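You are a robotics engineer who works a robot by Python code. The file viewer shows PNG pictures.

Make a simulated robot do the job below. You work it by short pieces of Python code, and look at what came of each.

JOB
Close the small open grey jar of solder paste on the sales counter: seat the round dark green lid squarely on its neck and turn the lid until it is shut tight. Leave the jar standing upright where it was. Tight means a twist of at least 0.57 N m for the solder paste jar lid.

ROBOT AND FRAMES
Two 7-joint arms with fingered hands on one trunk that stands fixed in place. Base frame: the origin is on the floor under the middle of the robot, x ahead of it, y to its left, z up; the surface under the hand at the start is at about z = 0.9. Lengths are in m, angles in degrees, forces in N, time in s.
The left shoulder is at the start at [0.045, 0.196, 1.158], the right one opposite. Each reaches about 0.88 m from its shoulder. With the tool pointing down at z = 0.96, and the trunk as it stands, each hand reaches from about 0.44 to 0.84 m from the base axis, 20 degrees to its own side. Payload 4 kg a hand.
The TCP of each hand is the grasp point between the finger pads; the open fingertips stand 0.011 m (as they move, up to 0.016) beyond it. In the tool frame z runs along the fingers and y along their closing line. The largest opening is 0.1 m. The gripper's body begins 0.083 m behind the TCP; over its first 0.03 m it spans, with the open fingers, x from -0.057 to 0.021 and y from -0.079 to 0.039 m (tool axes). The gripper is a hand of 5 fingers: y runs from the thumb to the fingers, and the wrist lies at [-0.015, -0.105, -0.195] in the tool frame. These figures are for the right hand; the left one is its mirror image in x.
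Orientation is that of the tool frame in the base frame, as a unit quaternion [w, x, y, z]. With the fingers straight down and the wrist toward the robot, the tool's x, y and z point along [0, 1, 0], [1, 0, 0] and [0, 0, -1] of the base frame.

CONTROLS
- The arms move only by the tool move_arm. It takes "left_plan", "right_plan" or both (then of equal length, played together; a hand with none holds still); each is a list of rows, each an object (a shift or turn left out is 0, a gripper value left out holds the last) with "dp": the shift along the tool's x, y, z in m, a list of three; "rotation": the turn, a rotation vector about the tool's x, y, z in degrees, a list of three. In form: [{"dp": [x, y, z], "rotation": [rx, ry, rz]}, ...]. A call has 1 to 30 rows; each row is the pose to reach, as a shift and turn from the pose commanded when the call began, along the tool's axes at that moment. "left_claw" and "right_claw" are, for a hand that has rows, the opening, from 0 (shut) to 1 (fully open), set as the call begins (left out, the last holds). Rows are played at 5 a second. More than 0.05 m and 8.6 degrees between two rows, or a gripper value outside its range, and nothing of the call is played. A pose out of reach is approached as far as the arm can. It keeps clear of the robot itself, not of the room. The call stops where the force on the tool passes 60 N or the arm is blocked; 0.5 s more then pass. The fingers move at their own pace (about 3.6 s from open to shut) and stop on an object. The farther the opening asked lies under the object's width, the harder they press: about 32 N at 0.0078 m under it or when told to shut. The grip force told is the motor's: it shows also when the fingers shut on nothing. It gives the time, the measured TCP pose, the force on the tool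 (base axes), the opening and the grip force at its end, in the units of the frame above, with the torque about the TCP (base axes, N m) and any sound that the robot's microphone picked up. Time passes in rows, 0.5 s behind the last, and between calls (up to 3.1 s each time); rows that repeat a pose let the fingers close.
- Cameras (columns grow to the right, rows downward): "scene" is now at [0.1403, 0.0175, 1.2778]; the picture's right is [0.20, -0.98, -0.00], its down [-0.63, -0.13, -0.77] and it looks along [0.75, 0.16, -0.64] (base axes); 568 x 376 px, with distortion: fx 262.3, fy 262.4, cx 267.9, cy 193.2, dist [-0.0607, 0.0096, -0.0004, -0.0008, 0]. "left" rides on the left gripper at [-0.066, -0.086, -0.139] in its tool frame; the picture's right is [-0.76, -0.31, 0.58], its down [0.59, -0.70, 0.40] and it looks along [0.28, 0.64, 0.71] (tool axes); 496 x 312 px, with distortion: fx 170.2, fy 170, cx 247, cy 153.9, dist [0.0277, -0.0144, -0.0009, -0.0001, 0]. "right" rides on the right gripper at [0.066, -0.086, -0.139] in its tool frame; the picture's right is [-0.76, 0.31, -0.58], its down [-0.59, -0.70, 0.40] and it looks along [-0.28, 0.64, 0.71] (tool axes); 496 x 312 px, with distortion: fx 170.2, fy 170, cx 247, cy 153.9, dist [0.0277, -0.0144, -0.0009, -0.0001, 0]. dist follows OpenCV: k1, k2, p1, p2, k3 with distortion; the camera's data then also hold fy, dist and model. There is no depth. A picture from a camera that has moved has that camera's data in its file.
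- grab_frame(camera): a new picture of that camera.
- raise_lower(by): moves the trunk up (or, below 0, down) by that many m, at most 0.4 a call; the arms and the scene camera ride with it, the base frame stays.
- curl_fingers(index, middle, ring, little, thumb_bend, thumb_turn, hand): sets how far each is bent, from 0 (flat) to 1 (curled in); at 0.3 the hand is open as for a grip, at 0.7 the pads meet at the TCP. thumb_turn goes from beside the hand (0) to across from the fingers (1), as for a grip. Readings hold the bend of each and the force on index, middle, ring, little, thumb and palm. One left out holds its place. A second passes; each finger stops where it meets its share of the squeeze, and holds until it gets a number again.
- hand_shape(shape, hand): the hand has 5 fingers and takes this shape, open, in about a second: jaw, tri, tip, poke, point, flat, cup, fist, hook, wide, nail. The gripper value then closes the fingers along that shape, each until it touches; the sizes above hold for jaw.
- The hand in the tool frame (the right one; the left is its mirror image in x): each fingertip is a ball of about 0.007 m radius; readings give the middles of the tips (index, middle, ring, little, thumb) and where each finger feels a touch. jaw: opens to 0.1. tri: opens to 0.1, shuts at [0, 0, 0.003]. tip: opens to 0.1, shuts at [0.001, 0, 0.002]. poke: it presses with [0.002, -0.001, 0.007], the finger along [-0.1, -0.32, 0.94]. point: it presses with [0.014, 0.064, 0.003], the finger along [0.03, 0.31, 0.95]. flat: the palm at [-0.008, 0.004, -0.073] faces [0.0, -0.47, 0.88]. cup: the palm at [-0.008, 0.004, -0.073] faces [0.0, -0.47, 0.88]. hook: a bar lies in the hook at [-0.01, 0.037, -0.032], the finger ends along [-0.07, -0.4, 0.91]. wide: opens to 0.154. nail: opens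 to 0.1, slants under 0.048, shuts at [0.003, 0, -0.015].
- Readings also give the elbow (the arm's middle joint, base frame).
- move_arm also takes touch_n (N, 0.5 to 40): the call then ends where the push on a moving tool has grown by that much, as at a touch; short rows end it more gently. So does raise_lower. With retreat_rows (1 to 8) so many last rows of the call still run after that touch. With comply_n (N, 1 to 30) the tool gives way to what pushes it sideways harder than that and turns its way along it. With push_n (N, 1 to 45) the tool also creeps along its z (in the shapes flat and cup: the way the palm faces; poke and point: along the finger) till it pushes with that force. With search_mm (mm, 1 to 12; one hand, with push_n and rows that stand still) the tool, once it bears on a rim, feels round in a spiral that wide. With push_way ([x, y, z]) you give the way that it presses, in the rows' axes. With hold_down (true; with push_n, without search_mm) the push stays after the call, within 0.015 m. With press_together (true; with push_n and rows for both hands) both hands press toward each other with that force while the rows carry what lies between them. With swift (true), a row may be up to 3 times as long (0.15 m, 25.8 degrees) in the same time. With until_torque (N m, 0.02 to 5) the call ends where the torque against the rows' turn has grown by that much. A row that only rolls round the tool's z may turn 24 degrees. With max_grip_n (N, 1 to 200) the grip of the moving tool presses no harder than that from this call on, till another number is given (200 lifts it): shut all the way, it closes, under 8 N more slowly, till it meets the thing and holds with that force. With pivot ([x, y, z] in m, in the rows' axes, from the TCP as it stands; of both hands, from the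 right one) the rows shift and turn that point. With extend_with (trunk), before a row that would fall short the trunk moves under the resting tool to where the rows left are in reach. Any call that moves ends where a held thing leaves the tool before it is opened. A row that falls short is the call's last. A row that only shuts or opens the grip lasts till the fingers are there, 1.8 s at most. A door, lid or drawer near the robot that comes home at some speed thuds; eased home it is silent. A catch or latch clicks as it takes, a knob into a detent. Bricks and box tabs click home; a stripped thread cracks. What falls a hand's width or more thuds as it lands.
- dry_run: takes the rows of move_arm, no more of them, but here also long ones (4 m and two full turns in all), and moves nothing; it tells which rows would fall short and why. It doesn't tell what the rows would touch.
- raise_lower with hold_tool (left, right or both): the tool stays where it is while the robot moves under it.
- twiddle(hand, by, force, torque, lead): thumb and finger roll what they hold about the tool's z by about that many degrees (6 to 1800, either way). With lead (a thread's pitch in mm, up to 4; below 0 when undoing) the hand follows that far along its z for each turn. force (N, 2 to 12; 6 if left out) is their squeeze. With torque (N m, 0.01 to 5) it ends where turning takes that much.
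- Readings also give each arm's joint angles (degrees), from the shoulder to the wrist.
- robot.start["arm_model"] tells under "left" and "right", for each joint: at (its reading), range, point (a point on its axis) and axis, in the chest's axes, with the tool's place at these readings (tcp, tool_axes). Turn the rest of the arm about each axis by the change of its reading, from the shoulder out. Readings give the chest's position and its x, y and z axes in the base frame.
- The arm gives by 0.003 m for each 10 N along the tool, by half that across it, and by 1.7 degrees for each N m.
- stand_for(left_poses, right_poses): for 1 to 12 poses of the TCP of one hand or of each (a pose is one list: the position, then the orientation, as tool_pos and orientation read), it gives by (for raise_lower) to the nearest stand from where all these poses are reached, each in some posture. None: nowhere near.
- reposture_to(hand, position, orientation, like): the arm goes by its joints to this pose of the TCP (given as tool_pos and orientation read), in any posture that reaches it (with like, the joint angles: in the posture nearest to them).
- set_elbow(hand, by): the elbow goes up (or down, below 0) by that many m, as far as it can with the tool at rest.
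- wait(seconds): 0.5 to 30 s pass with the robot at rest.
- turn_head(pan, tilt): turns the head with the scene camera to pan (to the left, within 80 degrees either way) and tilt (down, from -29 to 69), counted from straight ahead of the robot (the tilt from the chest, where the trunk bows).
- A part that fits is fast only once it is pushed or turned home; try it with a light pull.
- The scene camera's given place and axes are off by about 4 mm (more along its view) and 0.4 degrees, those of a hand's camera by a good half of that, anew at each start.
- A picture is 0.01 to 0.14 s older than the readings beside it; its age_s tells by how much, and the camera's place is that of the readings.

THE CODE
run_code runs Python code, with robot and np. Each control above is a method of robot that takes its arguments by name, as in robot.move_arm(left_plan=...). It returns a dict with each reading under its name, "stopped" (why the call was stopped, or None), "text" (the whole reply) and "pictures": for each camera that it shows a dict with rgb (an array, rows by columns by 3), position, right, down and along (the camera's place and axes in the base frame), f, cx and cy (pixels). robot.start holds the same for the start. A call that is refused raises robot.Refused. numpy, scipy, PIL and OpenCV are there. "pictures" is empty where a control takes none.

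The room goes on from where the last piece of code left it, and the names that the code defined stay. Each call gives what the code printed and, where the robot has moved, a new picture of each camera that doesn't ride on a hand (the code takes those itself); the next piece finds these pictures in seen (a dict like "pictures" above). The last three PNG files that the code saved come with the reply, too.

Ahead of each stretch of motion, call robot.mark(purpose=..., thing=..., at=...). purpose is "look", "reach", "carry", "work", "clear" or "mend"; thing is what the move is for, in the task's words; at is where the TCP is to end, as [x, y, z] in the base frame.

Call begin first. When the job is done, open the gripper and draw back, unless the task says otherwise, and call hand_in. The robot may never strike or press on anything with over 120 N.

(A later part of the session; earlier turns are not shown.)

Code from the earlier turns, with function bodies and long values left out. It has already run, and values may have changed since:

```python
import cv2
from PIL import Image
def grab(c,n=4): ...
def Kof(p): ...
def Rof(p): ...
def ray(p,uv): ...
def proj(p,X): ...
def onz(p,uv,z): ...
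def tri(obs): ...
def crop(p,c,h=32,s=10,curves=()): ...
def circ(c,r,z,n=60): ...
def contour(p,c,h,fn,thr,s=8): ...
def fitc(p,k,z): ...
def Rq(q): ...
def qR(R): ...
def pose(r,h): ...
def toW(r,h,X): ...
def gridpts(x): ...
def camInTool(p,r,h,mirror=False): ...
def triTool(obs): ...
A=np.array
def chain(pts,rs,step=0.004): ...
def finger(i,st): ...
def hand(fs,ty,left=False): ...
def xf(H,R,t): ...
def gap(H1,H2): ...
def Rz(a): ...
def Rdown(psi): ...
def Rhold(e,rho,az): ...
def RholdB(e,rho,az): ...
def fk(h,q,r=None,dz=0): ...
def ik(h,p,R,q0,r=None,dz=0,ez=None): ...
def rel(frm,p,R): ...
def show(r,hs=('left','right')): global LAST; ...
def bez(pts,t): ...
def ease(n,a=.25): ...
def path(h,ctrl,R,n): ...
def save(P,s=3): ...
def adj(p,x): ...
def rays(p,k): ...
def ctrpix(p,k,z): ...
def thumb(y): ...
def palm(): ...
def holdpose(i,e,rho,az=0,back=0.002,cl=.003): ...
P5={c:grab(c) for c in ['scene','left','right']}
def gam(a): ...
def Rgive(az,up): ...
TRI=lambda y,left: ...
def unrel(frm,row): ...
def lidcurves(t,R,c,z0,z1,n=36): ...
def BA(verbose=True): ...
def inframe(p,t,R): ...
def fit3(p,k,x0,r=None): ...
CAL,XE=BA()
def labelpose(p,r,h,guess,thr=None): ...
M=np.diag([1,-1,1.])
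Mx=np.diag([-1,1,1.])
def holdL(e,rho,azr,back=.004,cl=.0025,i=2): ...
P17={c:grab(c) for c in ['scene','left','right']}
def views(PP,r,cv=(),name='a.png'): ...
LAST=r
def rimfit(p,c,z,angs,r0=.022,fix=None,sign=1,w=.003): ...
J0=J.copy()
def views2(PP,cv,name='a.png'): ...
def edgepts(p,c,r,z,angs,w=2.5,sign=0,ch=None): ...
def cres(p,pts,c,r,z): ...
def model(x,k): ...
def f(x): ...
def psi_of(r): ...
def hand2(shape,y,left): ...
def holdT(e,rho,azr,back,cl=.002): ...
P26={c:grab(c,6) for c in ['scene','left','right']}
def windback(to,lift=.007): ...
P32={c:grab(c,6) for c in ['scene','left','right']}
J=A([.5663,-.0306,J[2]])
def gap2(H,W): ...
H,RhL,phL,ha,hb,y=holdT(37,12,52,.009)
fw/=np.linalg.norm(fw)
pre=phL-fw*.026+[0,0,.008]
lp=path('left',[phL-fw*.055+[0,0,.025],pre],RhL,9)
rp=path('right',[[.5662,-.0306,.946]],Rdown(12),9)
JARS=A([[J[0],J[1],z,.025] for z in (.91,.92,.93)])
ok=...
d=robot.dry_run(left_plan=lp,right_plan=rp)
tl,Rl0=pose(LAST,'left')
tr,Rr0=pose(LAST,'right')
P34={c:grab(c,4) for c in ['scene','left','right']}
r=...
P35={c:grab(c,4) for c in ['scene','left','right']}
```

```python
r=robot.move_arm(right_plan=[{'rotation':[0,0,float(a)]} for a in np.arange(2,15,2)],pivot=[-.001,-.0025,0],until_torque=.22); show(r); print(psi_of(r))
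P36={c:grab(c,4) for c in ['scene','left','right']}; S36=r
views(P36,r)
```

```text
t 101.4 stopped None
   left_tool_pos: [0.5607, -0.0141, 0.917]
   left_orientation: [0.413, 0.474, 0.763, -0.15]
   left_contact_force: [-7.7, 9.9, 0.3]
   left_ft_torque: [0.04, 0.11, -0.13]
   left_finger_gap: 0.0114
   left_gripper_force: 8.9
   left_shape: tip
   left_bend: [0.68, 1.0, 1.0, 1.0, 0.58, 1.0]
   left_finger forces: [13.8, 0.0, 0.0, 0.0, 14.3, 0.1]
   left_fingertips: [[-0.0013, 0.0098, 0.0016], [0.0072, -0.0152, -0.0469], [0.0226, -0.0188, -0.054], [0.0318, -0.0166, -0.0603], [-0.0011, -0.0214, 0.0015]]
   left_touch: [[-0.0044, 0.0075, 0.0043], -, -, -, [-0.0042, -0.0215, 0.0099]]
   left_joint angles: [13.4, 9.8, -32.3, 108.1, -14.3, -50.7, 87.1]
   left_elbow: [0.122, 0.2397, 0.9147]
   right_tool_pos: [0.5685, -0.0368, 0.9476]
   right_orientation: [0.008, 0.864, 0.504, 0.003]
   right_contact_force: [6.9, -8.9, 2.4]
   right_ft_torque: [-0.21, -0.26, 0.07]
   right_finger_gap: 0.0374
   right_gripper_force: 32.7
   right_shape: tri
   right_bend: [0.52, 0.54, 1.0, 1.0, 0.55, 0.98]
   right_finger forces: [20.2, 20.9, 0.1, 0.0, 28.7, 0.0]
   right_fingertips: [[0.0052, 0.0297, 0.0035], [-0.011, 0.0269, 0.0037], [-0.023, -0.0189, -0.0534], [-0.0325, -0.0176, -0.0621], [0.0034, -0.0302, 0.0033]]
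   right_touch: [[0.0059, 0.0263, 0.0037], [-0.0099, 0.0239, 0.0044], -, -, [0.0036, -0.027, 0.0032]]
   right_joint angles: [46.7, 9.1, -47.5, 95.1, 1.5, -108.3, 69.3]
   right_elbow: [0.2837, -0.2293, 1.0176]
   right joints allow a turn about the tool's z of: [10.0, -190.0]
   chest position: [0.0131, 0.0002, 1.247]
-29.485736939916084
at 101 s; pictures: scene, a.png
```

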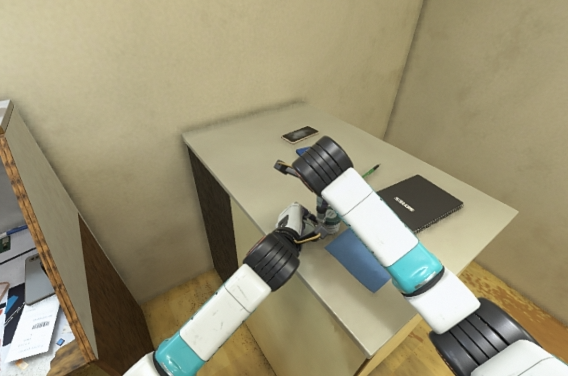

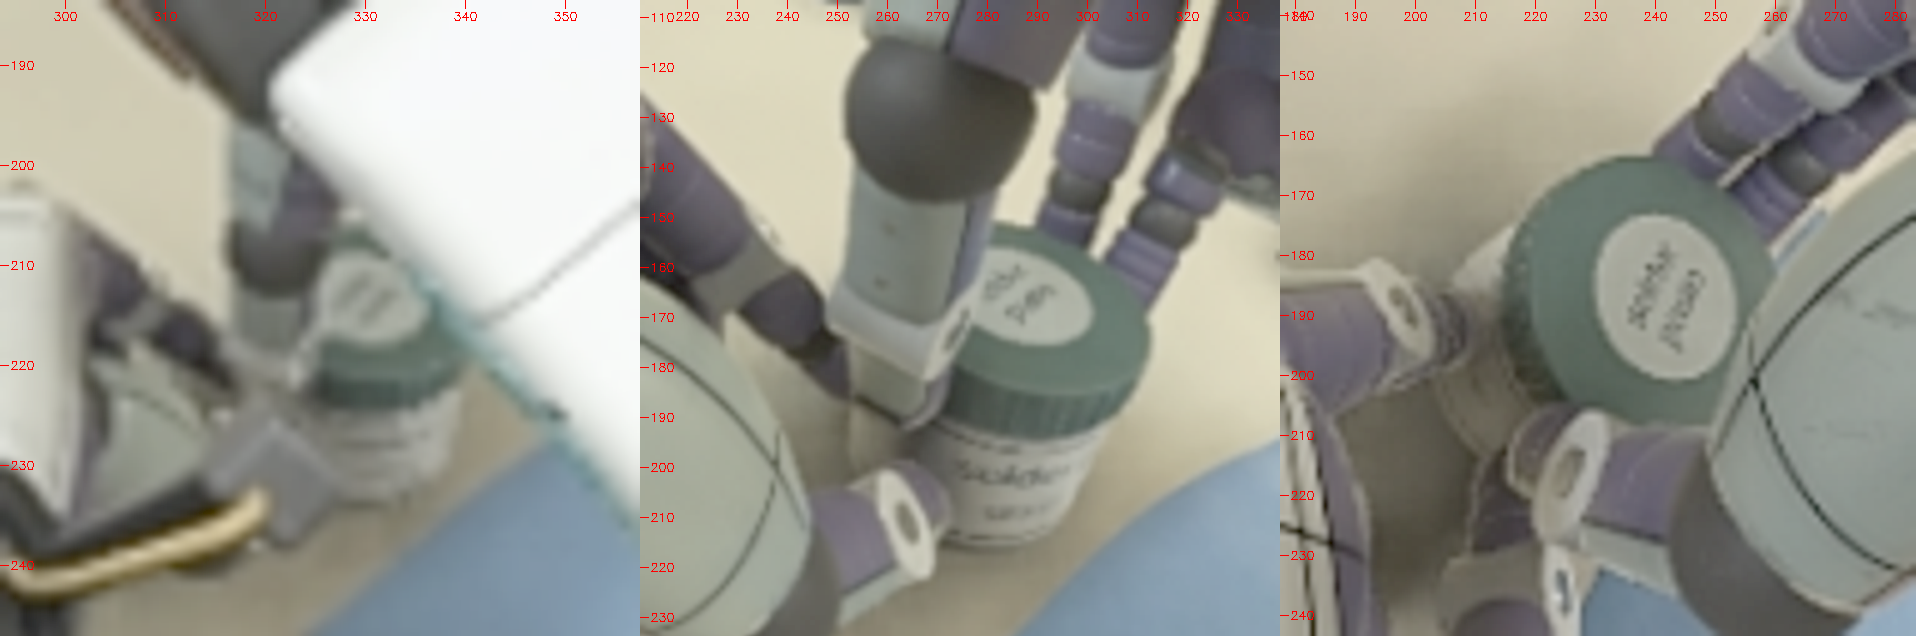

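```python
robot.mark(purpose='mend',thing='grey jar of solder paste',at=(phL+fw*.007).tolist())
angs=[0,0,0,0,0,-4,-12,-20,-28,-33]
r=robot.move_arm(left_plan=[{'dp':[0,0,0]}]*10,right_plan=[{'rotation':[0,0,a]} for a in angs],left_claw=.6); show(r); print(psi_of(r))
P37={c:grab(c,4) for c in ['scene','left','right']}; S37=r
lp_=labelpose(P37['right'],r,'right',[0,0,-.001]); print(lp_)
t,R=pose(r,'right'); print('lid top',t+R@lp_[0])
print(toW(r,'left',r['left_fingertips']).round(4)); print(toW(r,'right',r['right_fingertips']).round(4))
views(P37,r)
```

```text
t 104.9 stopped None
   left_tool_pos: [0.5605, -0.0199, 0.9208]
   left_orientation: [0.419, 0.473, 0.76, -0.151]
   left_contact_force: [-0.8, 0.3, 0.5]
   left_ft_torque: [0.02, -0.01, 0.02]
   left_finger_gap: 0.0608
   left_gripper_force: 0.1
   left_shape: tip
   left_bend: [0.45, 0.91, 0.94, 0.96, 0.45, 1.0]
   left_finger forces: [0.1, 0.0, 0.1, 0.0, 0.0, 0.0]
   left_fingertips: [[0.0001, 0.0369, 0.0035], [0.0092, -0.012, -0.0319], [0.0238, -0.0171, -0.0414], [0.0332, -0.0157, -0.0485], [0.0002, -0.0378, 0.0035]]
   left_joint angles: [13.5, 9.1, -32.5, 107.8, -15.0, -50.3, 87.4]
   left_elbow: [0.1233, 0.2309, 0.9174]
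   right_tool_pos: [0.5654, -0.0308, 0.9462]
   right_orientation: [0.001, 0.683, 0.73, 0.0]
   right_contact_force: [-0.4, 0.5, 1.5]
   right_ft_torque: [-0.03, 0.05, 0.01]
   right_finger_gap: 0.0351
   right_gripper_force: 31.5
   right_shape: tri
   right_bend: [0.53, 0.54, 1.0, 1.0, 0.55, 1.0]
   right_finger forces: [17.7, 17.7, 0.0, 0.0, 32.5, 0.0]
   right_fingertips: [[0.0083, 0.0277, 0.0038], [-0.0068, 0.0275, 0.0042], [-0.023, -0.0189, -0.0534], [-0.0325, -0.0176, -0.0621], [-0.0003, -0.0308, 0.0025]]
   right_touch: [[0.0069, 0.024, 0.0038], [-0.006, 0.0241, 0.004], -, -, [0.0013, -0.0268, 0.003]]
   right_joint angles: [45.6, 18.0, -46.4, 101.4, 18.4, -90.9, 44.4]
   right_elbow: [0.2769, -0.2807, 1.0205]
   left joints allow a turn about the tool's z of: [240.0, -20.0]
   right joints allow a turn about the tool's z of: [40.0, -150.0]
   chest position: [0.0129, 0.0003, 1.247]
3.8102612458780314
(array([-0.0003, -0.0007, -0.0018]), array([ 0.9, -0.2]), np.float64(0.01408), np.float64(0.78))
lid top [ 0.56471885 -0.03114339  0.94799948]
[[ 0.5934 -0.0033  0.9248]
 [ 0.5327 -0.0006  0.9309]
 [ 0.5208  0.0115  0.9244]
 [ 0.5166  0.0222  0.9215]
 [ 0.5302 -0.0411  0.9122]]
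[[ 0.5925 -0.0207  0.9424]
 [ 0.5933 -0.0358  0.942 ]
 [ 0.548  -0.0549  0.9996]
 [ 0.5499 -0.0643  1.0083]
 [ 0.5347 -0.0331  0.9437]]
at 105 s; pictures: scene, a.png
```

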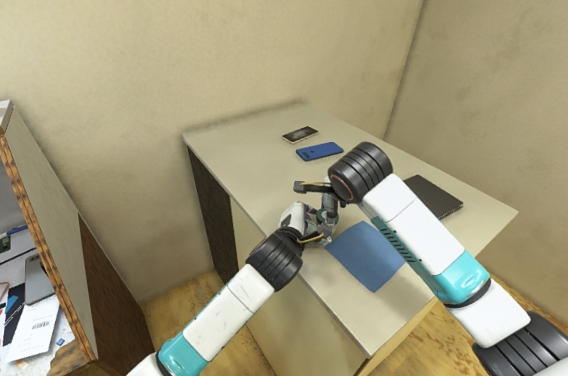

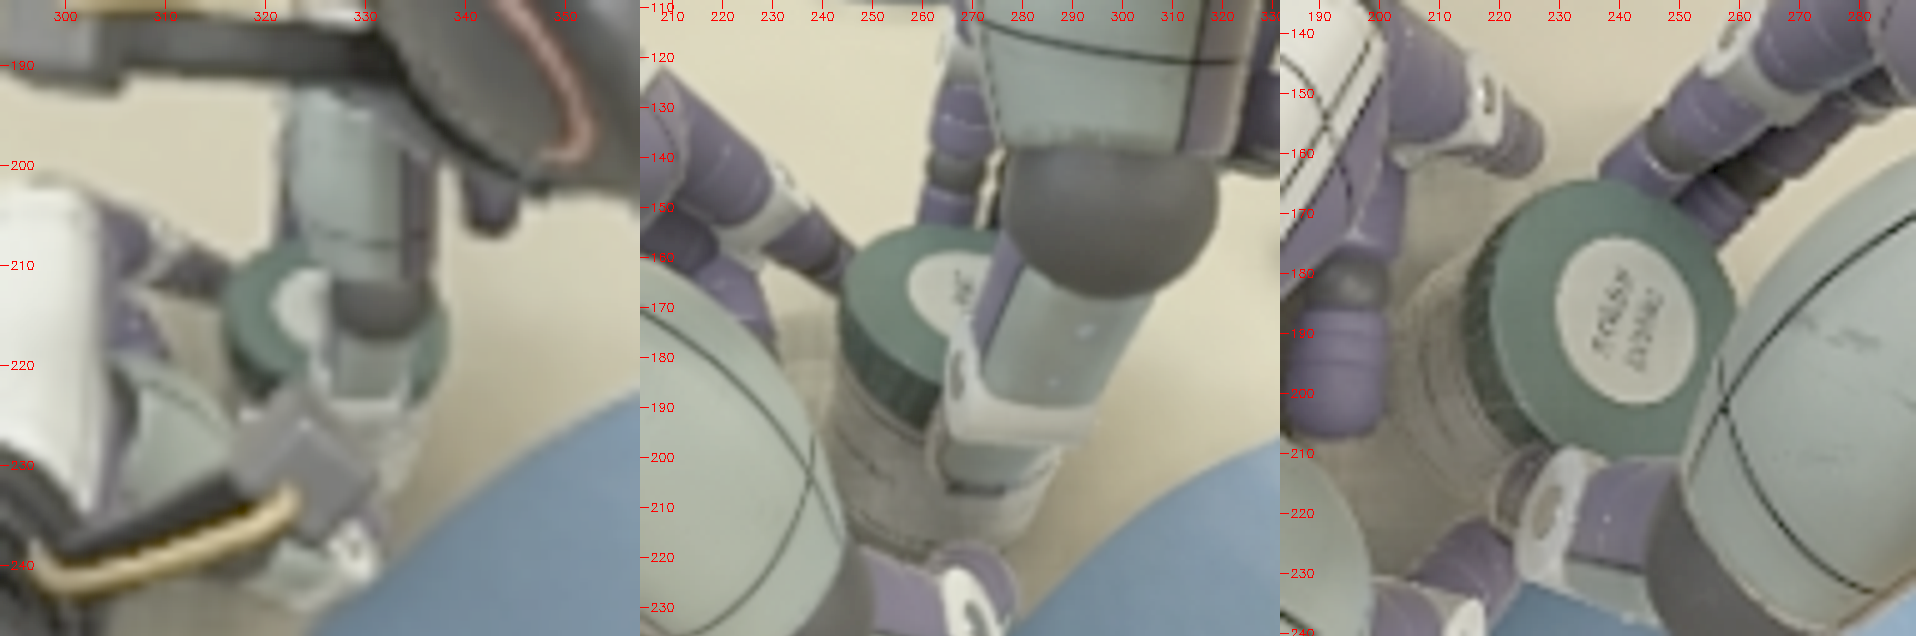

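```python
tl,Rl0=pose(LAST,'left'); J=A([.5645,-.0309,J[2]]); lat=A([-fw[1],fw[0],0])
goal=tl+fw*.008-lat*.002+[0,0,-.0005]
H=xf(hand2('tip',.029,True),RhL,goal); Ho=xf(hand2('tip',.036,True),RhL,goal)
print([(s,gap(H,xf(hand2('tri',.030,False),Rdown(s),[J[0],J[1],.9465])).round(4)) for s in range(5,-45,-10)],gap(Ho,xf(hand2('tri',.030,False),Rdown(4),[J[0],J[1],.9462])))
r=robot.move_arm(left_plan=path('left',[goal],RhL,5),touch_n=3); show(r,['left'])
print(toW(r,'left',r['left_fingertips']).round(4)); m=toW(r,'left',r['left_fingertips'])[[0,4]].mean(0); print('back',(J-m)@fw,'lat',(J-m)@lat)
P38={c:grab(c,4) for c in ['scene','left','right']}; S38=r
views(P38,r)
```

```text
[(5, np.float64(0.0017)), (-5, np.float64(0.0039)), (-15, np.float64(0.0032)), (-25, np.float64(0.002)), (-35, np.float64(-0.0013))] 0.0018199126846390364
left max step 0.002 0.1
t 106.3 stopped None
   left_tool_pos: [0.5645, -0.0272, 0.9187]
   left_orientation: [0.421, 0.475, 0.757, -0.155]
   left_contact_force: [-0.9, -0.2, -0.1]
   left_ft_torque: [0.01, 0.01, 0.0]
   left_finger_gap: 0.0608
   left_gripper_force: 0.0
   left_shape: tip
   left_bend: [0.45, 0.91, 0.94, 0.96, 0.45, 1.0]
   left_finger forces: [0.0, 0.1, 0.0, 0.0, 0.0, 0.1]
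   left_fingertips: [[0.0001, 0.0369, 0.0035], [0.0092, -0.012, -0.0319], [0.0238, -0.0171, -0.0414], [0.0332, -0.0157, -0.0485], [0.0002, -0.0378, 0.0035]]
   left_joint angles: [17.5, 13.0, -38.4, 106.6, -16.0, -51.5, 95.5]
   left_elbow: [0.1462, 0.255, 0.9281]
   left joints allow a turn about the tool's z of: [240.0, -20.0]
   chest position: [0.0128, 0.0001, 1.2475]
[[ 0.5976 -0.0109  0.9226]
 [ 0.5369 -0.0075  0.9286]
 [ 0.5251  0.0045  0.9219]
 [ 0.5209  0.0153  0.919 ]
 [ 0.5341 -0.0482  0.9102]]
back 0.00048753406772526986 lat -0.0018064183898393947
at 106 s; pictures: scene, a.png
```

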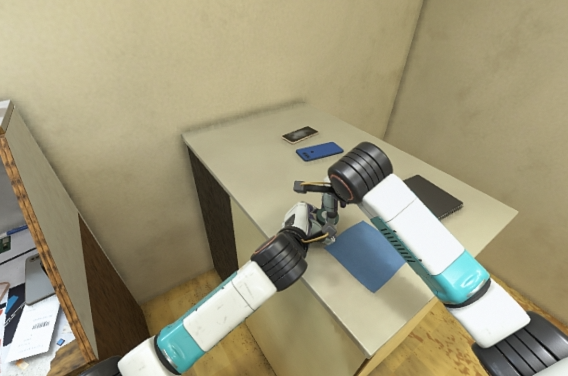

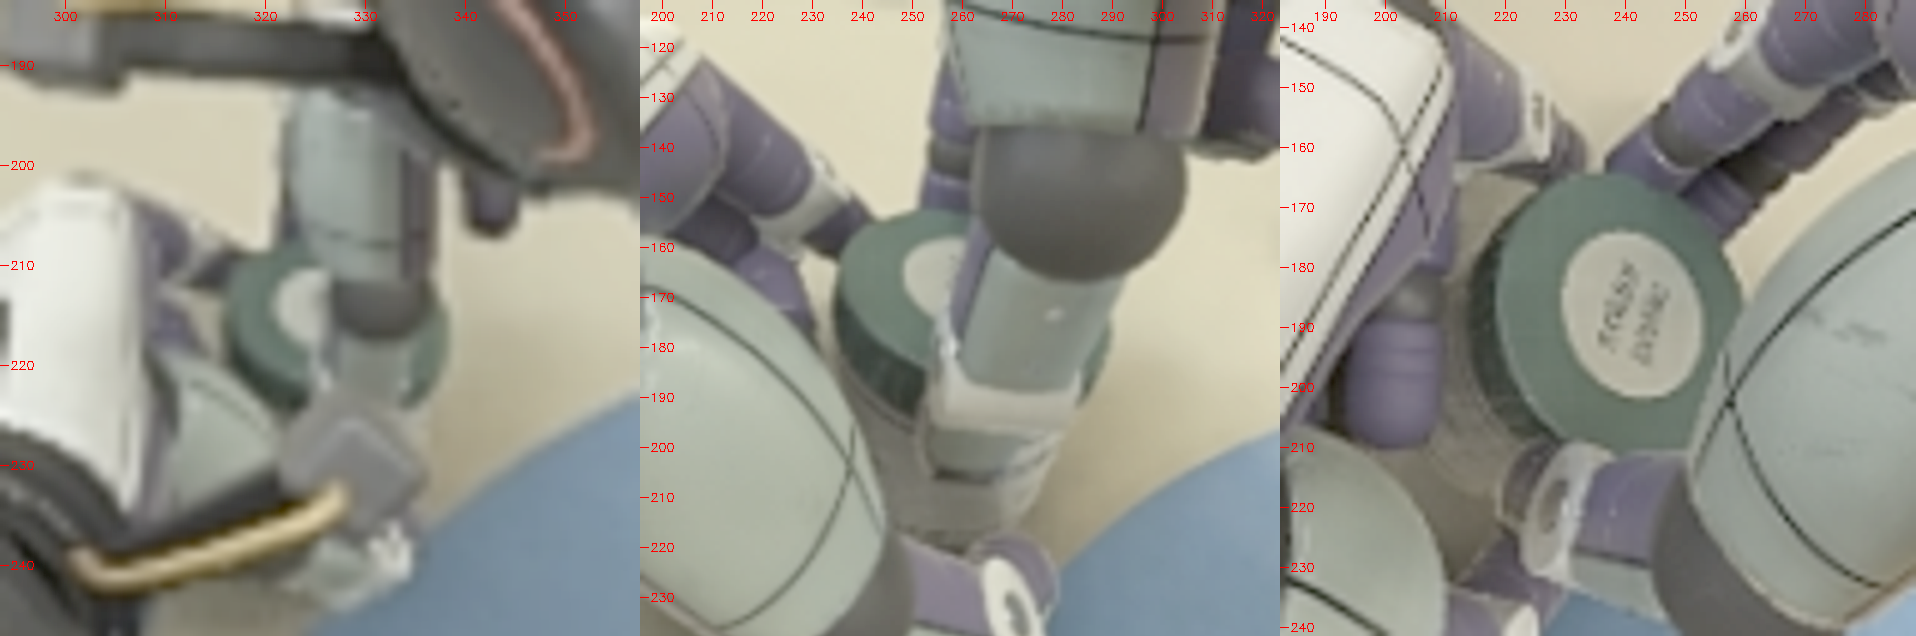

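```python
r=robot.move_arm(left_plan=[{'dp':[0,0,0]}]*8,left_claw=0); show(r)
if r['left_gripper_force']>28:
    robot.mark(purpose='work',thing='dark green lid',at=r['right_tool_pos'])
    r=robot.move_arm(right_plan=[{'rotation':[0,0,float(a)]} for a in np.arange(3,19,3)],pivot=[0,-.001,0],until_torque=.72); show(r); print(psi_of(r))
P39={c:grab(c,4) for c in ['scene','left','right']}; S39=r
views(P39,r)
```

```text
t 109.2 stopped None
   left_tool_pos: [0.5635, -0.0268, 0.9197]
   left_orientation: [0.419, 0.474, 0.758, -0.158]
   left_contact_force: [-0.5, 0.9, 0.7]
   left_mean force: [-0.06, 1.38, 0.36]
   left_ft_torque: [-0.13, 0.15, 0.03]
   left_finger_gap: 0.0351
   left_gripper_force: 31.9
   left_shape: tip
   left_bend: [0.54, 1.0, 1.0, 1.0, 0.55, 1.0]
   left_finger forces: [28.1, 0.0, 0.0, 0.1, 27.7, 0.0]
   left_fingertips: [[0.0002, 0.0255, 0.0038], [0.0085, -0.0162, -0.0502], [0.0225, -0.0191, -0.0554], [0.0308, -0.0162, -0.0627], [-0.0013, -0.0296, 0.0027]]
   left_touch: [[-0.0005, 0.0228, 0.0034], -, -, -, [0.0002, -0.0247, 0.0042]]
   left_joint angles: [17.6, 13.1, -38.4, 106.6, -15.5, -51.5, 95.4]
   left_elbow: [0.1442, 0.2523, 0.9273]
   right_tool_pos: [0.5657, -0.0312, 0.9466]
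   right_orientation: [0.003, 0.684, 0.729, 0.001]
   right_contact_force: [0.3, -2.3, 2.1]
   right_mean force: [-0.16, -1.05, 1.74]
   right_ft_torque: [-0.03, -0.06, -0.01]
   right_finger_gap: 0.035
   right_gripper_force: 32.1
   right_shape: tri
   right_bend: [0.53, 0.54, 1.0, 1.0, 0.55, 1.0]
   right_finger forces: [16.7, 15.8, 0.0, 0.1, 32.6, 0.0]
   right_fingertips: [[0.0083, 0.0277, 0.0038], [-0.0107, 0.0274, 0.0038], [-0.023, -0.0189, -0.0534], [-0.0325, -0.0176, -0.0621], [0.0001, -0.0316, 0.0035]]
   right_touch: [[0.0067, 0.0243, 0.0044], [-0.0098, 0.0233, 0.0041], -, -, [0.0011, -0.0273, 0.0032]]
   right_joint angles: [45.5, 18.1, -46.4, 101.5, 18.3, -90.8, 44.5]
   right_elbow: [0.2764, -0.282, 1.0186]
   left joints allow a turn about the tool's z of: [240.0, -20.0]
   chest position: [0.0127, 0.0003, 1.2475]
t 110.9 stopped None
   left_tool_pos: [0.5629, -0.0263, 0.9184]
   left_orientation: [0.417, 0.476, 0.758, -0.157]
   left_contact_force: [0.7, 1.5, -0.3]
   left_ft_torque: [-0.15, 0.39, -0.15]
   left_finger_gap: 0.0415
   left_gripper_force: 30.3
   left_shape: tip
   left_bend: [0.54, 1.0, 1.0, 1.0, 0.55, 1.0]
   left_finger forces: [21.5, 0.0, 0.0, 0.0, 21.8, 0.0]
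   left_fingertips: [[-0.0071, 0.0253, 0.0042], [0.0085, -0.0162, -0.0502], [0.0229, -0.0182, -0.0561], [0.0318, -0.0165, -0.0639], [0.0002, -0.029, 0.0014]]
   left_touch: [[-0.0079, 0.0228, 0.0052], -, -, -, [-0.002, -0.0252, 0.0039]]
   left_joint angles: [17.7, 13.3, -38.5, 106.4, -15.1, -51.4, 95.2]
   left_elbow: [0.1463, 0.2582, 0.9286]
   right_tool_pos: [0.5661, -0.0333, 0.9472]
   right_orientation: [0.001, 0.788, 0.616, 0.004]
   right_contact_force: [-0.9, -1.5, 3.5]
   right_ft_torque: [-0.05, -0.31, 0.15]
   right_finger_gap: 0.0339
   right_gripper_force: 31.7
   right_shape: tri
   right_bend: [0.54, 0.53, 1.0, 1.0, 0.58, 1.0]
   right_finger forces: [18.2, 17.1, 0.0, 0.1, 32.1, 0.0]
   right_fingertips: [[0.0088, 0.0275, 0.0038], [-0.0089, 0.0291, 0.0036], [-0.023, -0.0189, -0.0534], [-0.0325, -0.0176, -0.0621], [-0.0048, -0.0309, 0.003]]
   right_touch: [[0.0068, 0.0236, 0.0051], [-0.0076, 0.0242, 0.0041], -, -, [-0.0045, -0.0272, 0.0029]]
   right_joint angles: [45.8, 13.6, -47.2, 99.4, 8.8, -100.1, 58.7]
   right_elbow: [0.2813, -0.2523, 1.0161]
   right joints allow a turn about the tool's z of: [20.0, -170.0]
   chest position: [0.0103, -0.0, 1.2485]
-13.969623325127278
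at 111 s; pictures: scene, a.png
```

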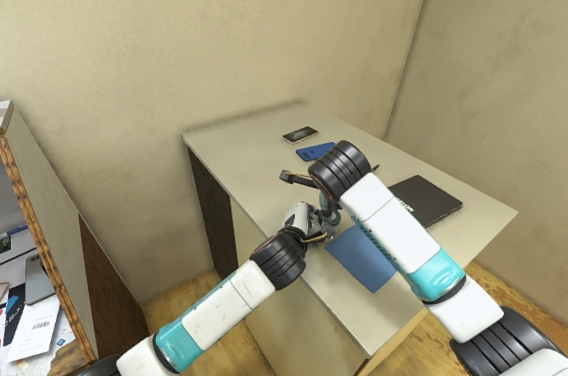

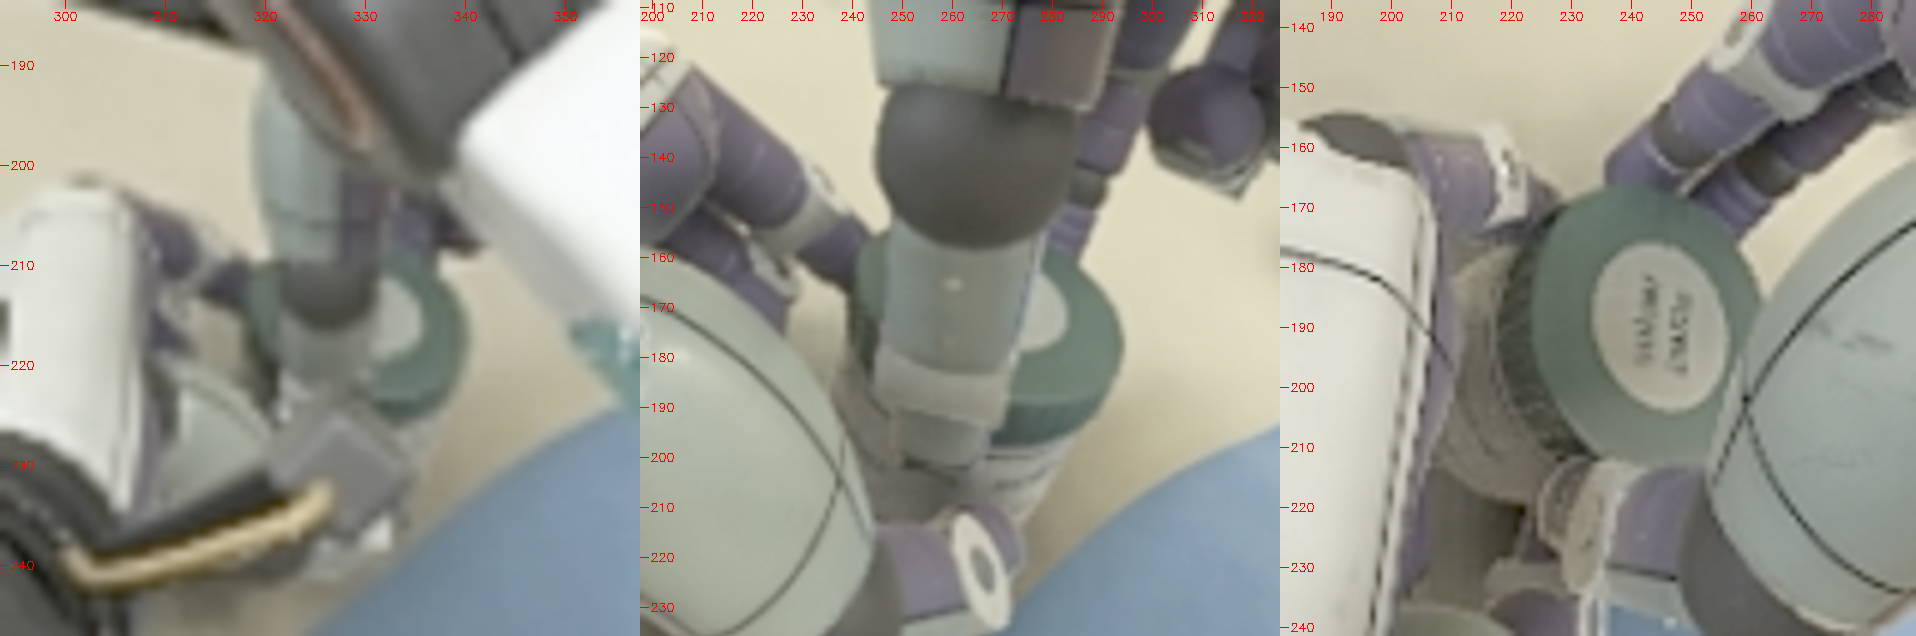

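```python
def brief(r):
    global LAST; LAST=r
    print(r['time_s'],r['stopped'],'psi',round(psi_of(r),1),'R tq',r['right_ft_torque'],'F',r['right_contact_force'],'L tq',r['left_ft_torque'],'F',r['left_contact_force'])
    print('    R',(A(r['right_fingertips'])[[0,1,4]]*1000).round(1).tolist(),r['right_finger forces'],' L',(A(r['left_fingertips'])[[0,4]]*1000).round(1).tolist(),r['left_finger forces'])
ims=[]
for i in range(3):
    r=robot.wait(seconds=0.5); brief(r); ims.append(crop(grab('right',2),(235,190),53,6))
Image.fromarray(gam(np.hstack(ims))).save('a.png')
```

```text
111.4 None psi -13.6 R tq [-0.05, -0.21, 0.33] F [2.8, -0.4, 1.8] L tq [-0.07, 0.23, -0.36] F [-2.1, -0.6, 2.2]
    R [[8.8, 27.5, 3.8], [-7.9, 27.4, 4.7], [-2.8, -31.1, 2.6]] [18.7, 17.2, 0.0, 0.1, 30.9, 0.0]  L [[-1.3, 25.8, 3.6], [2.3, -28.7, 2.6]] [25.5, 0.0, 0.1, 0.1, 30.2, 0.0]
111.9 None psi -13.6 R tq [-0.01, -0.23, 0.37] F [2.5, -0.3, 1.5] L tq [-0.04, 0.23, -0.37] F [-1.8, -0.9, 0.0]
    R [[8.4, 26.7, 3.8], [-7.3, 28.1, 4.4], [-2.8, -31.1, 2.6]] [21.0, 18.3, 0.0, 0.0, 31.8, 0.0]  L [[-1.3, 25.8, 3.6], [1.0, -27.2, 2.0]] [26.0, 0.1, 0.0, 0.0, 31.2, 0.0]
112.4 None psi -13.4 R tq [-0.03, -0.25, 0.47] F [2.2, -0.3, 1.8] L tq [-0.01, 0.16, -0.47] F [-2.7, -0.3, 0.7]
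    R [[8.4, 26.7, 3.8], [-7.3, 28.1, 4.4], [-1.8, -31.5, 3.3]] [21.0, 17.9, 0.0, 0.1, 30.7, 0.0]  L [[-1.3, 25.8, 3.6], [1.0, -27.2, 2.0]] [26.6, 0.0, 0.0, 0.0, 32.9, 0.0]
at 112 s; pictures: scene, a.png
```

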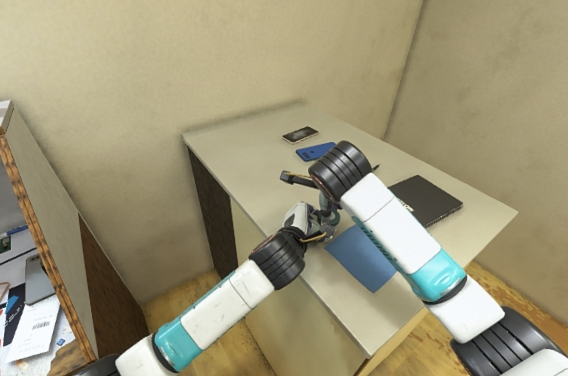

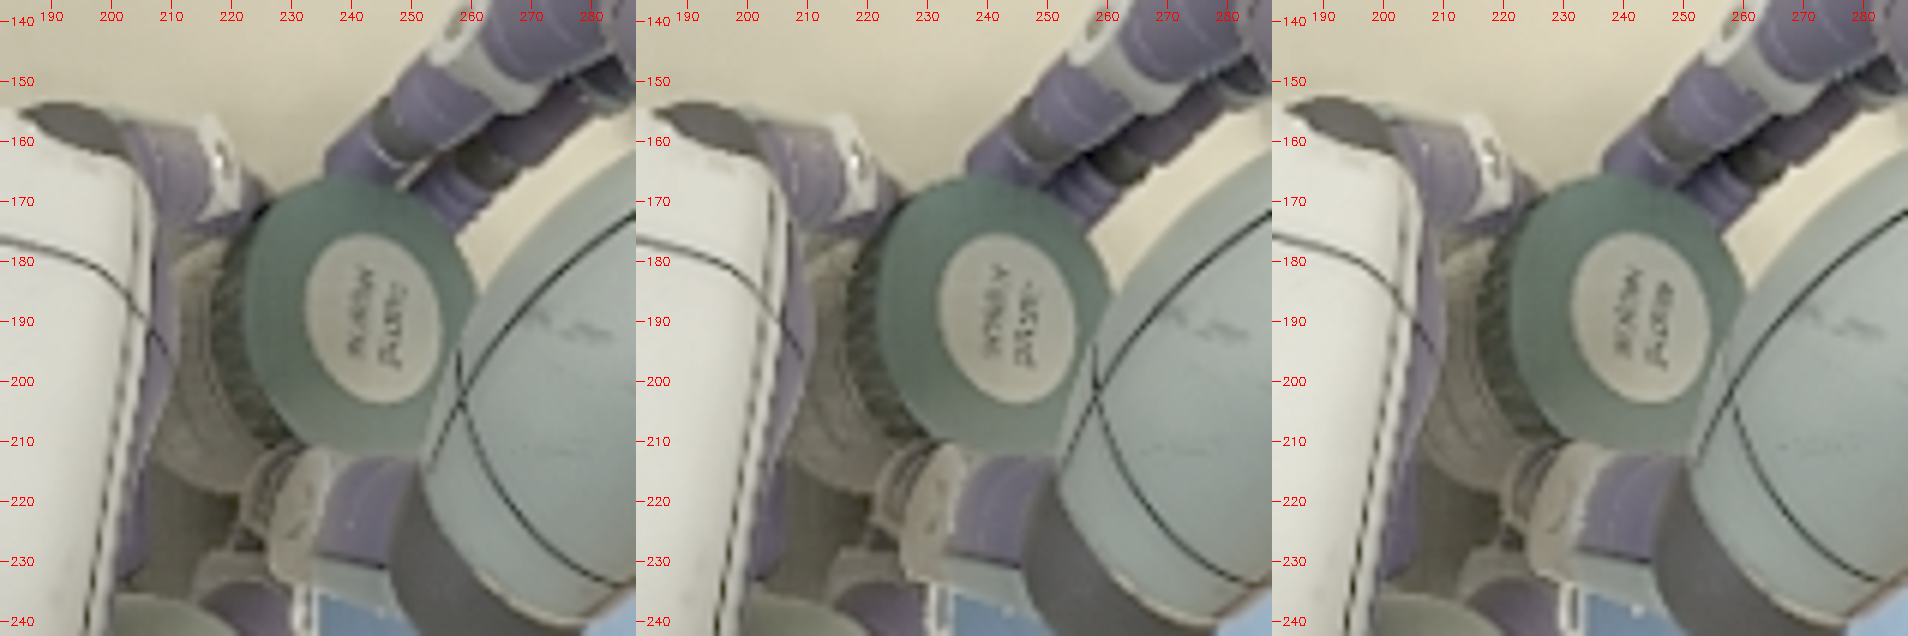

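```python
r=robot.move_arm(right_plan=[{'rotation':[0,0,float(a)]} for a in [1,2,3,4,5,6,7,8,8,8]],pivot=[-.001,-.001,0],until_torque=.26); brief(r); print(r['left_touch'],r['right_touch'],[l for l in r['text'].split('\n') if 'heard' in l])
P40={c:grab(c,4) for c in ['scene','left','right']}; S40=r
views(P40,r)
```

```text
115.3 None psi -20.9 R tq [-0.05, -0.26, 0.75] F [2.4, -0.4, 2.0] L tq [0.03, 0.24, -0.68] F [-1.8, -0.5, 1.7]
    R [[8.4, 26.7, 3.8], [-8.6, 27.6, 3.2], [2.1, -32.2, 3.4]] [18.9, 16.7, 0.0, 0.1, 27.9, 0.0]  L [[0.2, 26.1, 3.8], [1.0, -27.2, 2.0]] [28.1, 0.1, 0.0, 0.1, 30.0, 0.0]
[[-0.0014, 0.0219, 0.0018], None, None, None, [0.0015, -0.0246, 0.0026]] [[0.0066, 0.0231, 0.0044], [-0.0069, 0.0245, 0.0035], None, None, [0.0018, -0.0268, 0.0029]] []
at 115 s; pictures: scene, a.png
```

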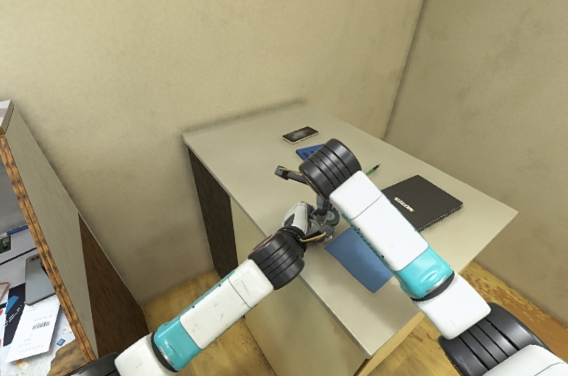

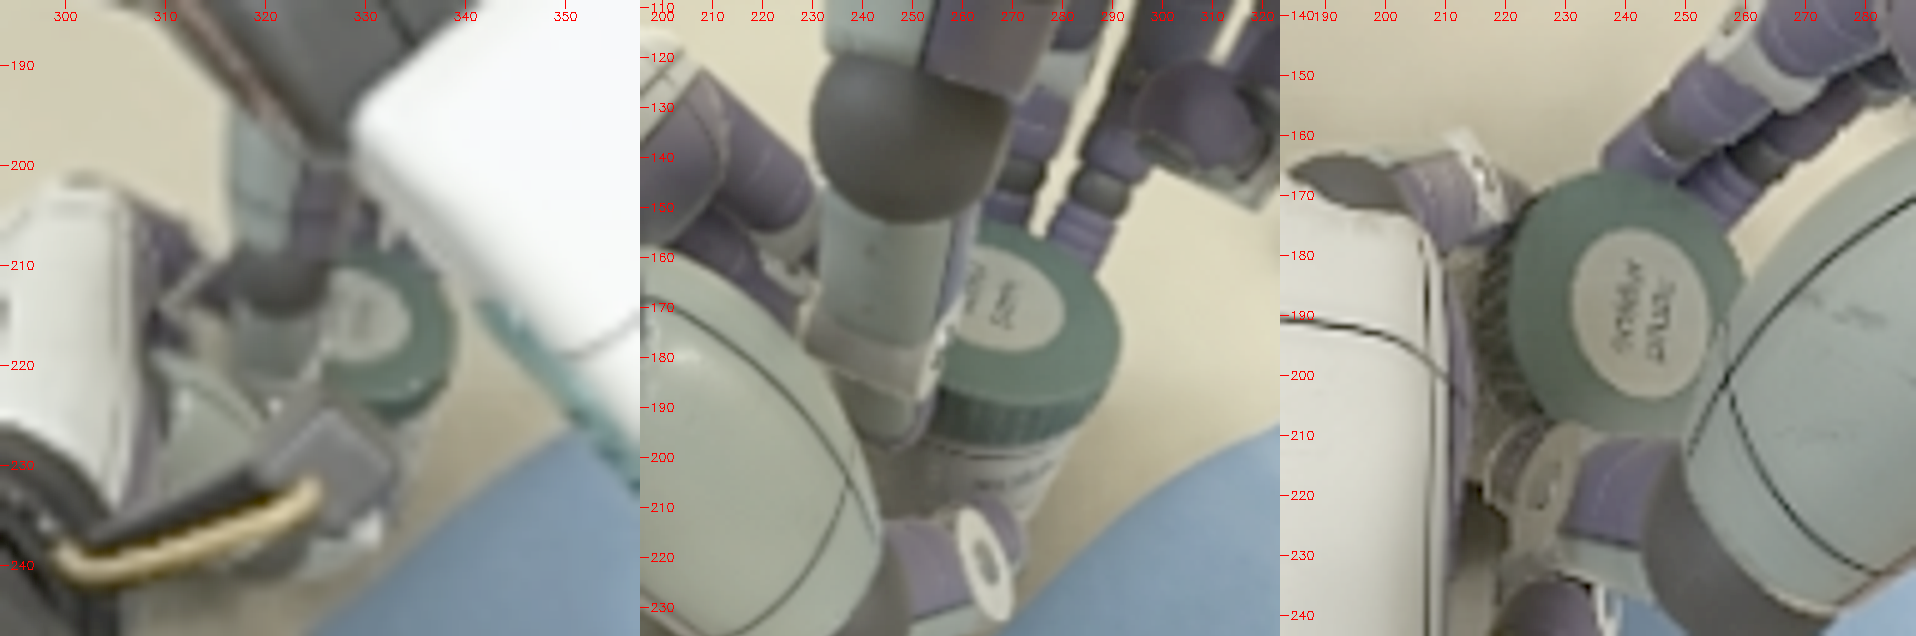

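```python
tl,Rl0=pose(LAST,'left')
goal=tl+A([-.055,.145,.085])
robot.mark(purpose='clear',thing='grey jar of solder paste',at=goal.tolist())
RL2=M@Rhold(37,12,65)@Mx
lp=[{'dp':[0,0,0]}]*5+path('left',[tl-fw*.05+[0,0,.012],goal],RL2,10)
tr,Rr0=pose(LAST,'right'); HR=xf(hand2('tri',.030,False),Rr0,tr)
print([gap(xf(hand2('tip',.039,True),*unrel((tl,Rl0),a)[::-1]),HR).round(3) for a in lp[4:]])
d=robot.dry_run(left_plan=lp); print(d['text'])
def unwrap(p,c,r=.0245):
    a=np.radians(np.arange(0,360,.5)); z=np.arange(.936,.899,-.00022)
    aa,zz=np.meshgrid(a,z); X=np.c_[c[0]+r*np.cos(aa.ravel()),c[1]+r*np.sin(aa.ravel()),zz.ravel()]
    u=proj(p,X).reshape(*aa.shape,2).astype(np.float32); im=cv2.remap(p['rgb'],u[...,0],u[...,1],cv2.INTER_CUBIC)
    v=p['position'][:2]-A(c[:2]); im[(np.cos(aa)*v[0]+np.sin(aa)*v[1])<r]=0
    for k in range(0,360,30): cv2.putText(im,str(k),(k*2,12),0,.4,(255,0,0),1); cv2.line(im,(k*2,0),(k*2,20),(255,0,0))
    return im
U=[unwrap(adj(P17['left'],CAL['left']),J0),unwrap(adj(P5['right'],CAL['right']),J0),unwrap(adj(P26['left'],CAL['left']),[.5608,-.027]),unwrap(adj(P32['left'],CAL['left']),[.5665,-.0315]),unwrap(adj(P36['left'],CAL['left']),[.571,-.038]),unwrap(adj(P40['left'],CAL['left']),J)]
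Image.fromarray(gam(np.vstack(U))).save('a.png')
```

```text
left max step 0.03 1.5
Traceback (most recent call last):
  File "code67", line 8, in <module>
    print([gap(xf(hand2('tip',.039,True),*unrel((tl,Rl0),a)[::-1]),HR).round(3) for a in lp[4:]])
                                          ~~~~~^^^^^^^^^^^^
  File "code24", line 7, in unrel
    def unrel(frm,row): return frm[0]+frm[1]@A(row['dp']), frm[1]@Rot.from_rotvec(np.radians(row['rotation'])).as_matrix()
                                                                                             ~~~^^^^^^^^^^^^
KeyError: 'rotation'
at 115 s; pictures: none, as the robot has not moved
```

```python
gs=[gap(xf(hand2('tip',.039,True),*unrel((tl,Rl0),a)[::-1]),HR).round(3) for a in lp[5:]]; print(gs)
d=robot.dry_run(left_plan=lp); print(d['text'])
def unwrap(p,c,r=.0245):
    a=np.radians(np.arange(0,360,.5)); z=np.arange(.936,.899,-.00022)
    aa,zz=np.meshgrid(a,z); X=np.c_[c[0]+r*np.cos(aa.ravel()),c[1]+r*np.sin(aa.ravel()),zz.ravel()]
    u=proj(p,X).reshape(*aa.shape,2).astype(np.float32); im=cv2.remap(p['rgb'],u[...,0],u[...,1],cv2.INTER_CUBIC)
    v=p['position'][:2]-A(c[:2]); im[(np.cos(aa)*v[0]+np.sin(aa)*v[1])<r]=0
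    for k in range(0,360,30): cv2.putText(im,str(k),(k*2,12),0,.4,(255,0,0),1); cv2.line(im,(k*2,0),(k*2,20),(255,0,0))
    return im
U=[unwrap(adj(P17['left'],CAL['left']),J0),unwrap(adj(P5['right'],CAL['right']),J0),unwrap(adj(P26['left'],CAL['left']),[.5608,-.027]),unwrap(adj(P32['left'],CAL['left']),[.5665,-.0315])]
if min(gs)>=0 and min(gs[2:])>.01 and 'every row' in d['text']:
    r=robot.move_arm(left_plan=lp,left_claw=.64); brief(r); print(r['left_tool_pos'],r['right_tool_pos'],[l for l in r['text'].split('\n') if 'heard' in l])
    P41={c:grab(c,6) for c in ['scene','left','right']}; S41=r
    t,R=pose(r,'right'); U.append(unwrap(adj(P41['left'],CAL['left']),t+R@[0,-.0015,0])); views(P41,r,name='b.png')
Image.fromarray(gam(np.vstack(U))).resize((1440,len(U)*168)).save('a.png')
```

```text
[np.float64(0.006), np.float64(0.012), np.float64(0.016), np.float64(0.019), np.float64(0.028), np.float64(0.041), np.float64(0.05), np.float64(0.059), np.float64(0.067), np.float64(0.07)]
every row is in reach
left fingertips at the last pose, as now bent (base frame): [[0.531, 0.121, 1.007], [0.473, 0.15, 1.026], [0.465, 0.164, 1.017], [0.465, 0.175, 1.015], [0.48, 0.106, 0.998]]
119.7 None psi -22.0 R tq [-0.02, -0.03, 0.03] F [0.4, 0.3, -0.1] L tq [0.01, 0.01, 0.03] F [0.7, -0.2, 0.6]
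    R [[7.7, 26.0, 3.0], [-9.1, 26.4, 4.0], [-0.2, -31.8, 2.8]] [10.6, 13.2, 0.0, 0.0, 22.9, 0.0]  L [[-0.3, 39.7, 2.8], [0.2, -39.9, 3.2]] [0.0, 0.1, 0.0, 0.0, 0.0, 0.0]
[0.5061, 0.116, 1.0049] [0.5658, -0.0318, 0.9456] []
at 120 s; pictures: scene, b.png, a.png
```

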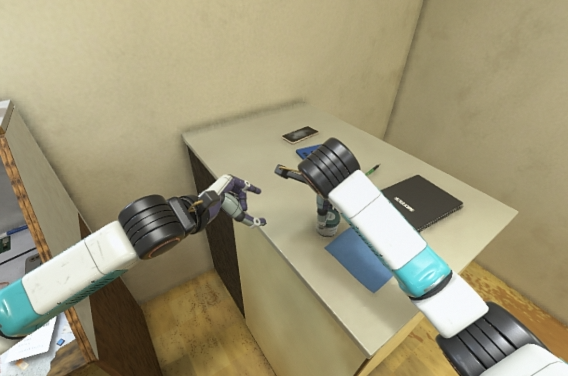

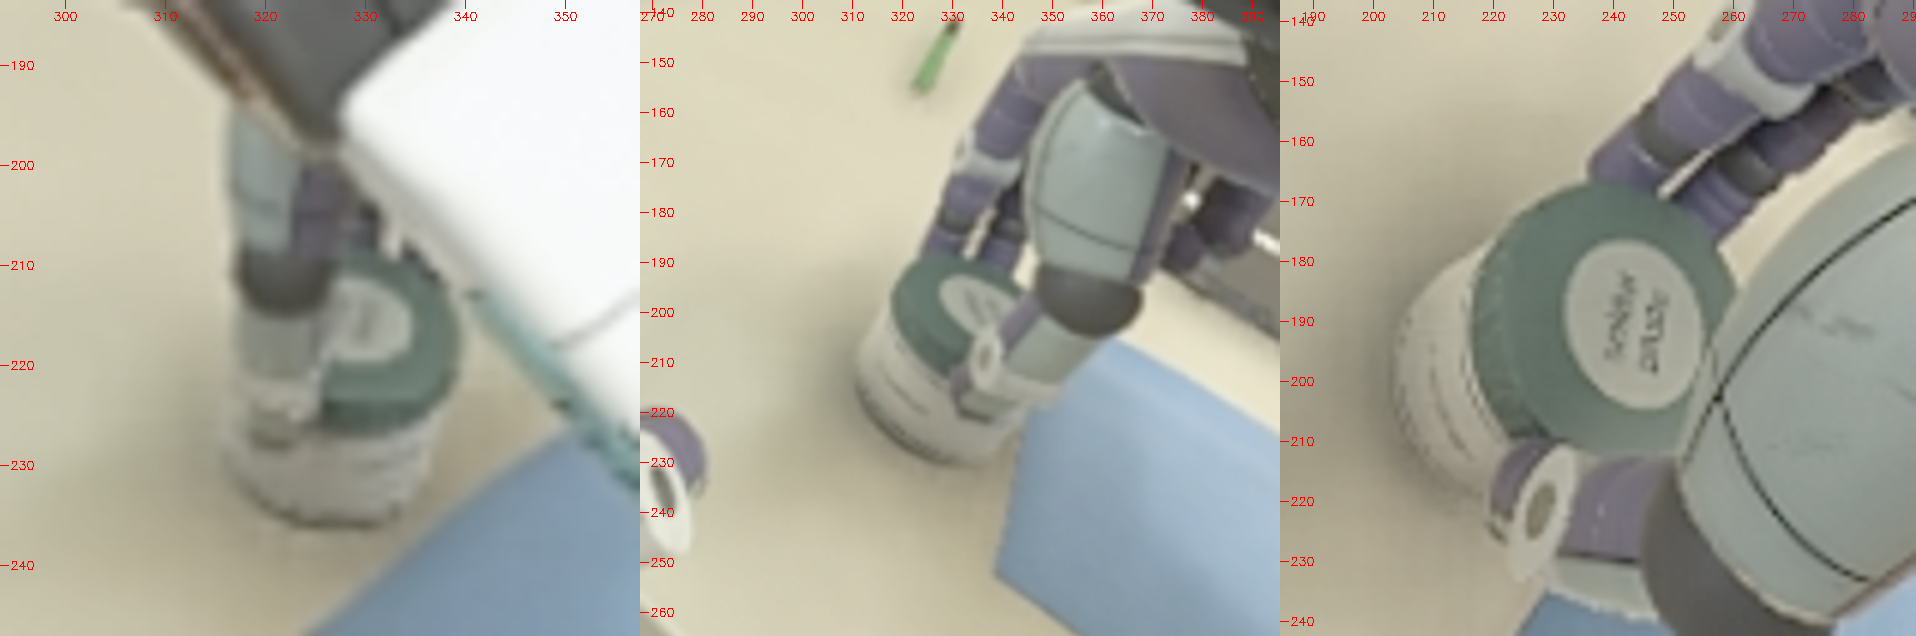

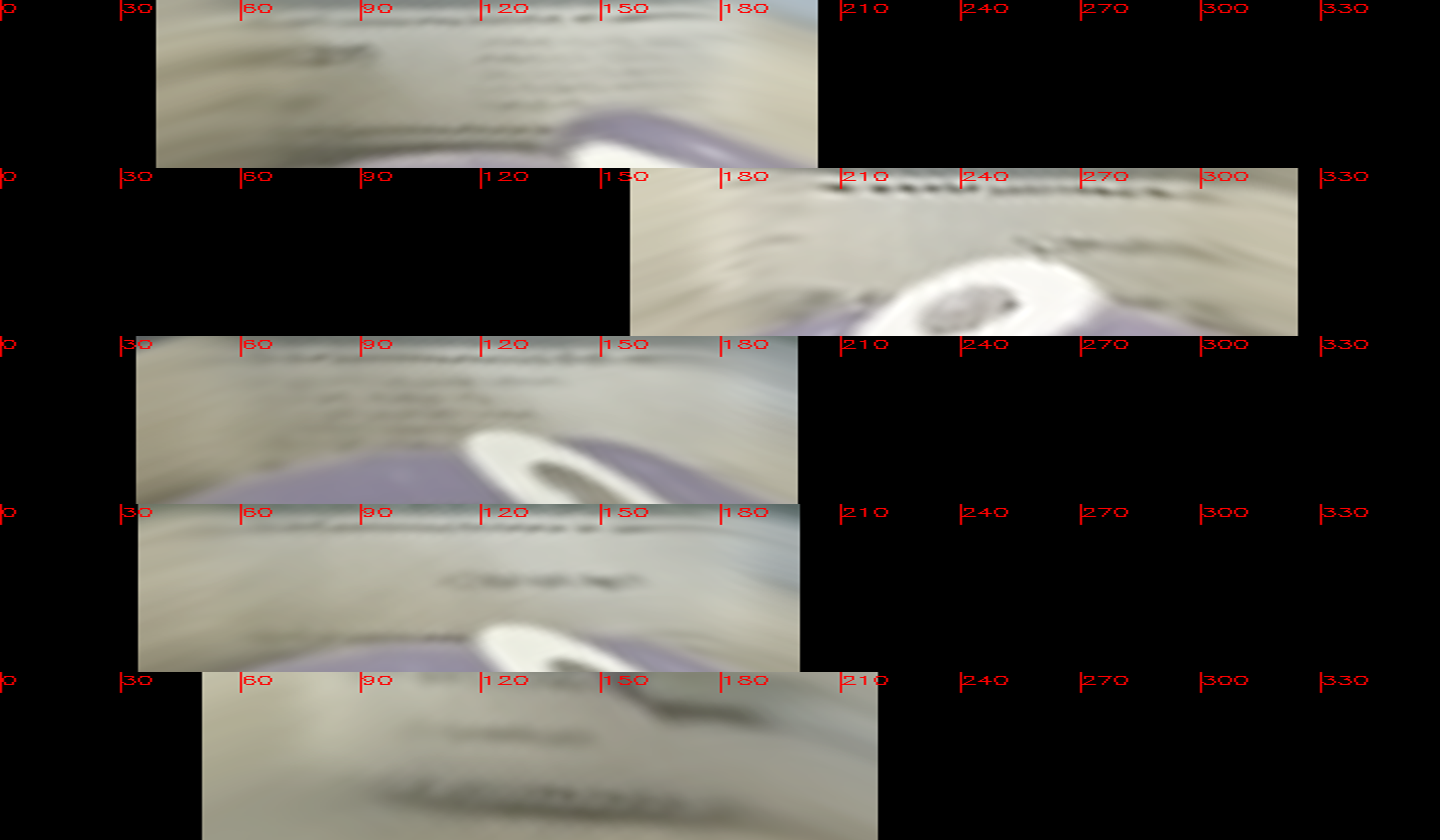

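```python
tr,Rr0=pose(LAST,'right'); Rr=Rdown(122); goal=A([J0[0],J0[1],tr[2]-.0003])-Rr@[0,-.002,0]
rp=path('right',[(tr+goal)/2+[0,0,.003],goal],Rr,23)
d=robot.dry_run(right_plan=rp); print(d['text'])
tl,Rl0=pose(LAST,'left'); HL=xf(hand2('tip',.04,True),Rl0,tl); print(min(gap(HL,xf(hand2('tri',.03,False),*unrel((tr,Rr0),a)[::-1])) for a in rp))
if 'every row' in d['text']:
    robot.mark(purpose='mend',thing='grey jar of solder paste',at=goal.tolist())
    r=robot.move_arm(right_plan=rp,max_grip_n=14); show(r,['right'])
    P42={c:grab(c,6) for c in ['scene','left','right']}; S42=r; J=J0.copy()
    views(P42,r,[(circ(J0,.0245,.901,30),(255,0,0))])
```

```text
right max step 0.001 8.3
every row is in reach
right fingertips at the last pose, as now bent (base frame): [[0.557, -0.008, 0.942], [0.571, 0.002, 0.942], [0.607, -0.03, 1.001], [0.614, -0.023, 1.009], [0.595, -0.053, 0.943]]
0.06919584602436893
t 124.7 stopped None
   right_tool_pos: [0.5806, -0.0253, 0.9452]
   right_orientation: [0.003, -0.277, 0.961, 0.003]
   right_contact_force: [0.8, -0.6, -0.3]
   right_ft_torque: [0.01, 0.01, 0.04]
   right_finger_gap: 0.0419
   right_gripper_force: 14.1
   right_shape: tri
   right_bend: [0.55, 0.54, 1.0, 1.0, 0.54, 0.99]
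   right_finger forces: [7.7, 8.1, 0.1, 0.0, 14.8, 0.0]
   right_fingertips: [[0.0077, 0.026, 0.003], [-0.0078, 0.0261, 0.0045], [-0.023, -0.0189, -0.0539], [-0.0321, -0.0167, -0.0625], [0.0021, -0.0325, 0.0025]]
   right_touch: [[0.0063, 0.0222, 0.0037], [-0.0066, 0.0235, 0.0036], -, -, [0.0006, -0.028, 0.0032]]
   right_joint angles: [68.3, 9.4, -51.0, 46.5, 86.6, -97.9, -91.1]
   right_elbow: [0.352, -0.2281, 1.1256]
   right joints allow a turn about the tool's z of: [170.0, -20.0]
   chest position: [0.0132, -0.0005, 1.2487]
at 125 s; pictures: scene, a.png
```

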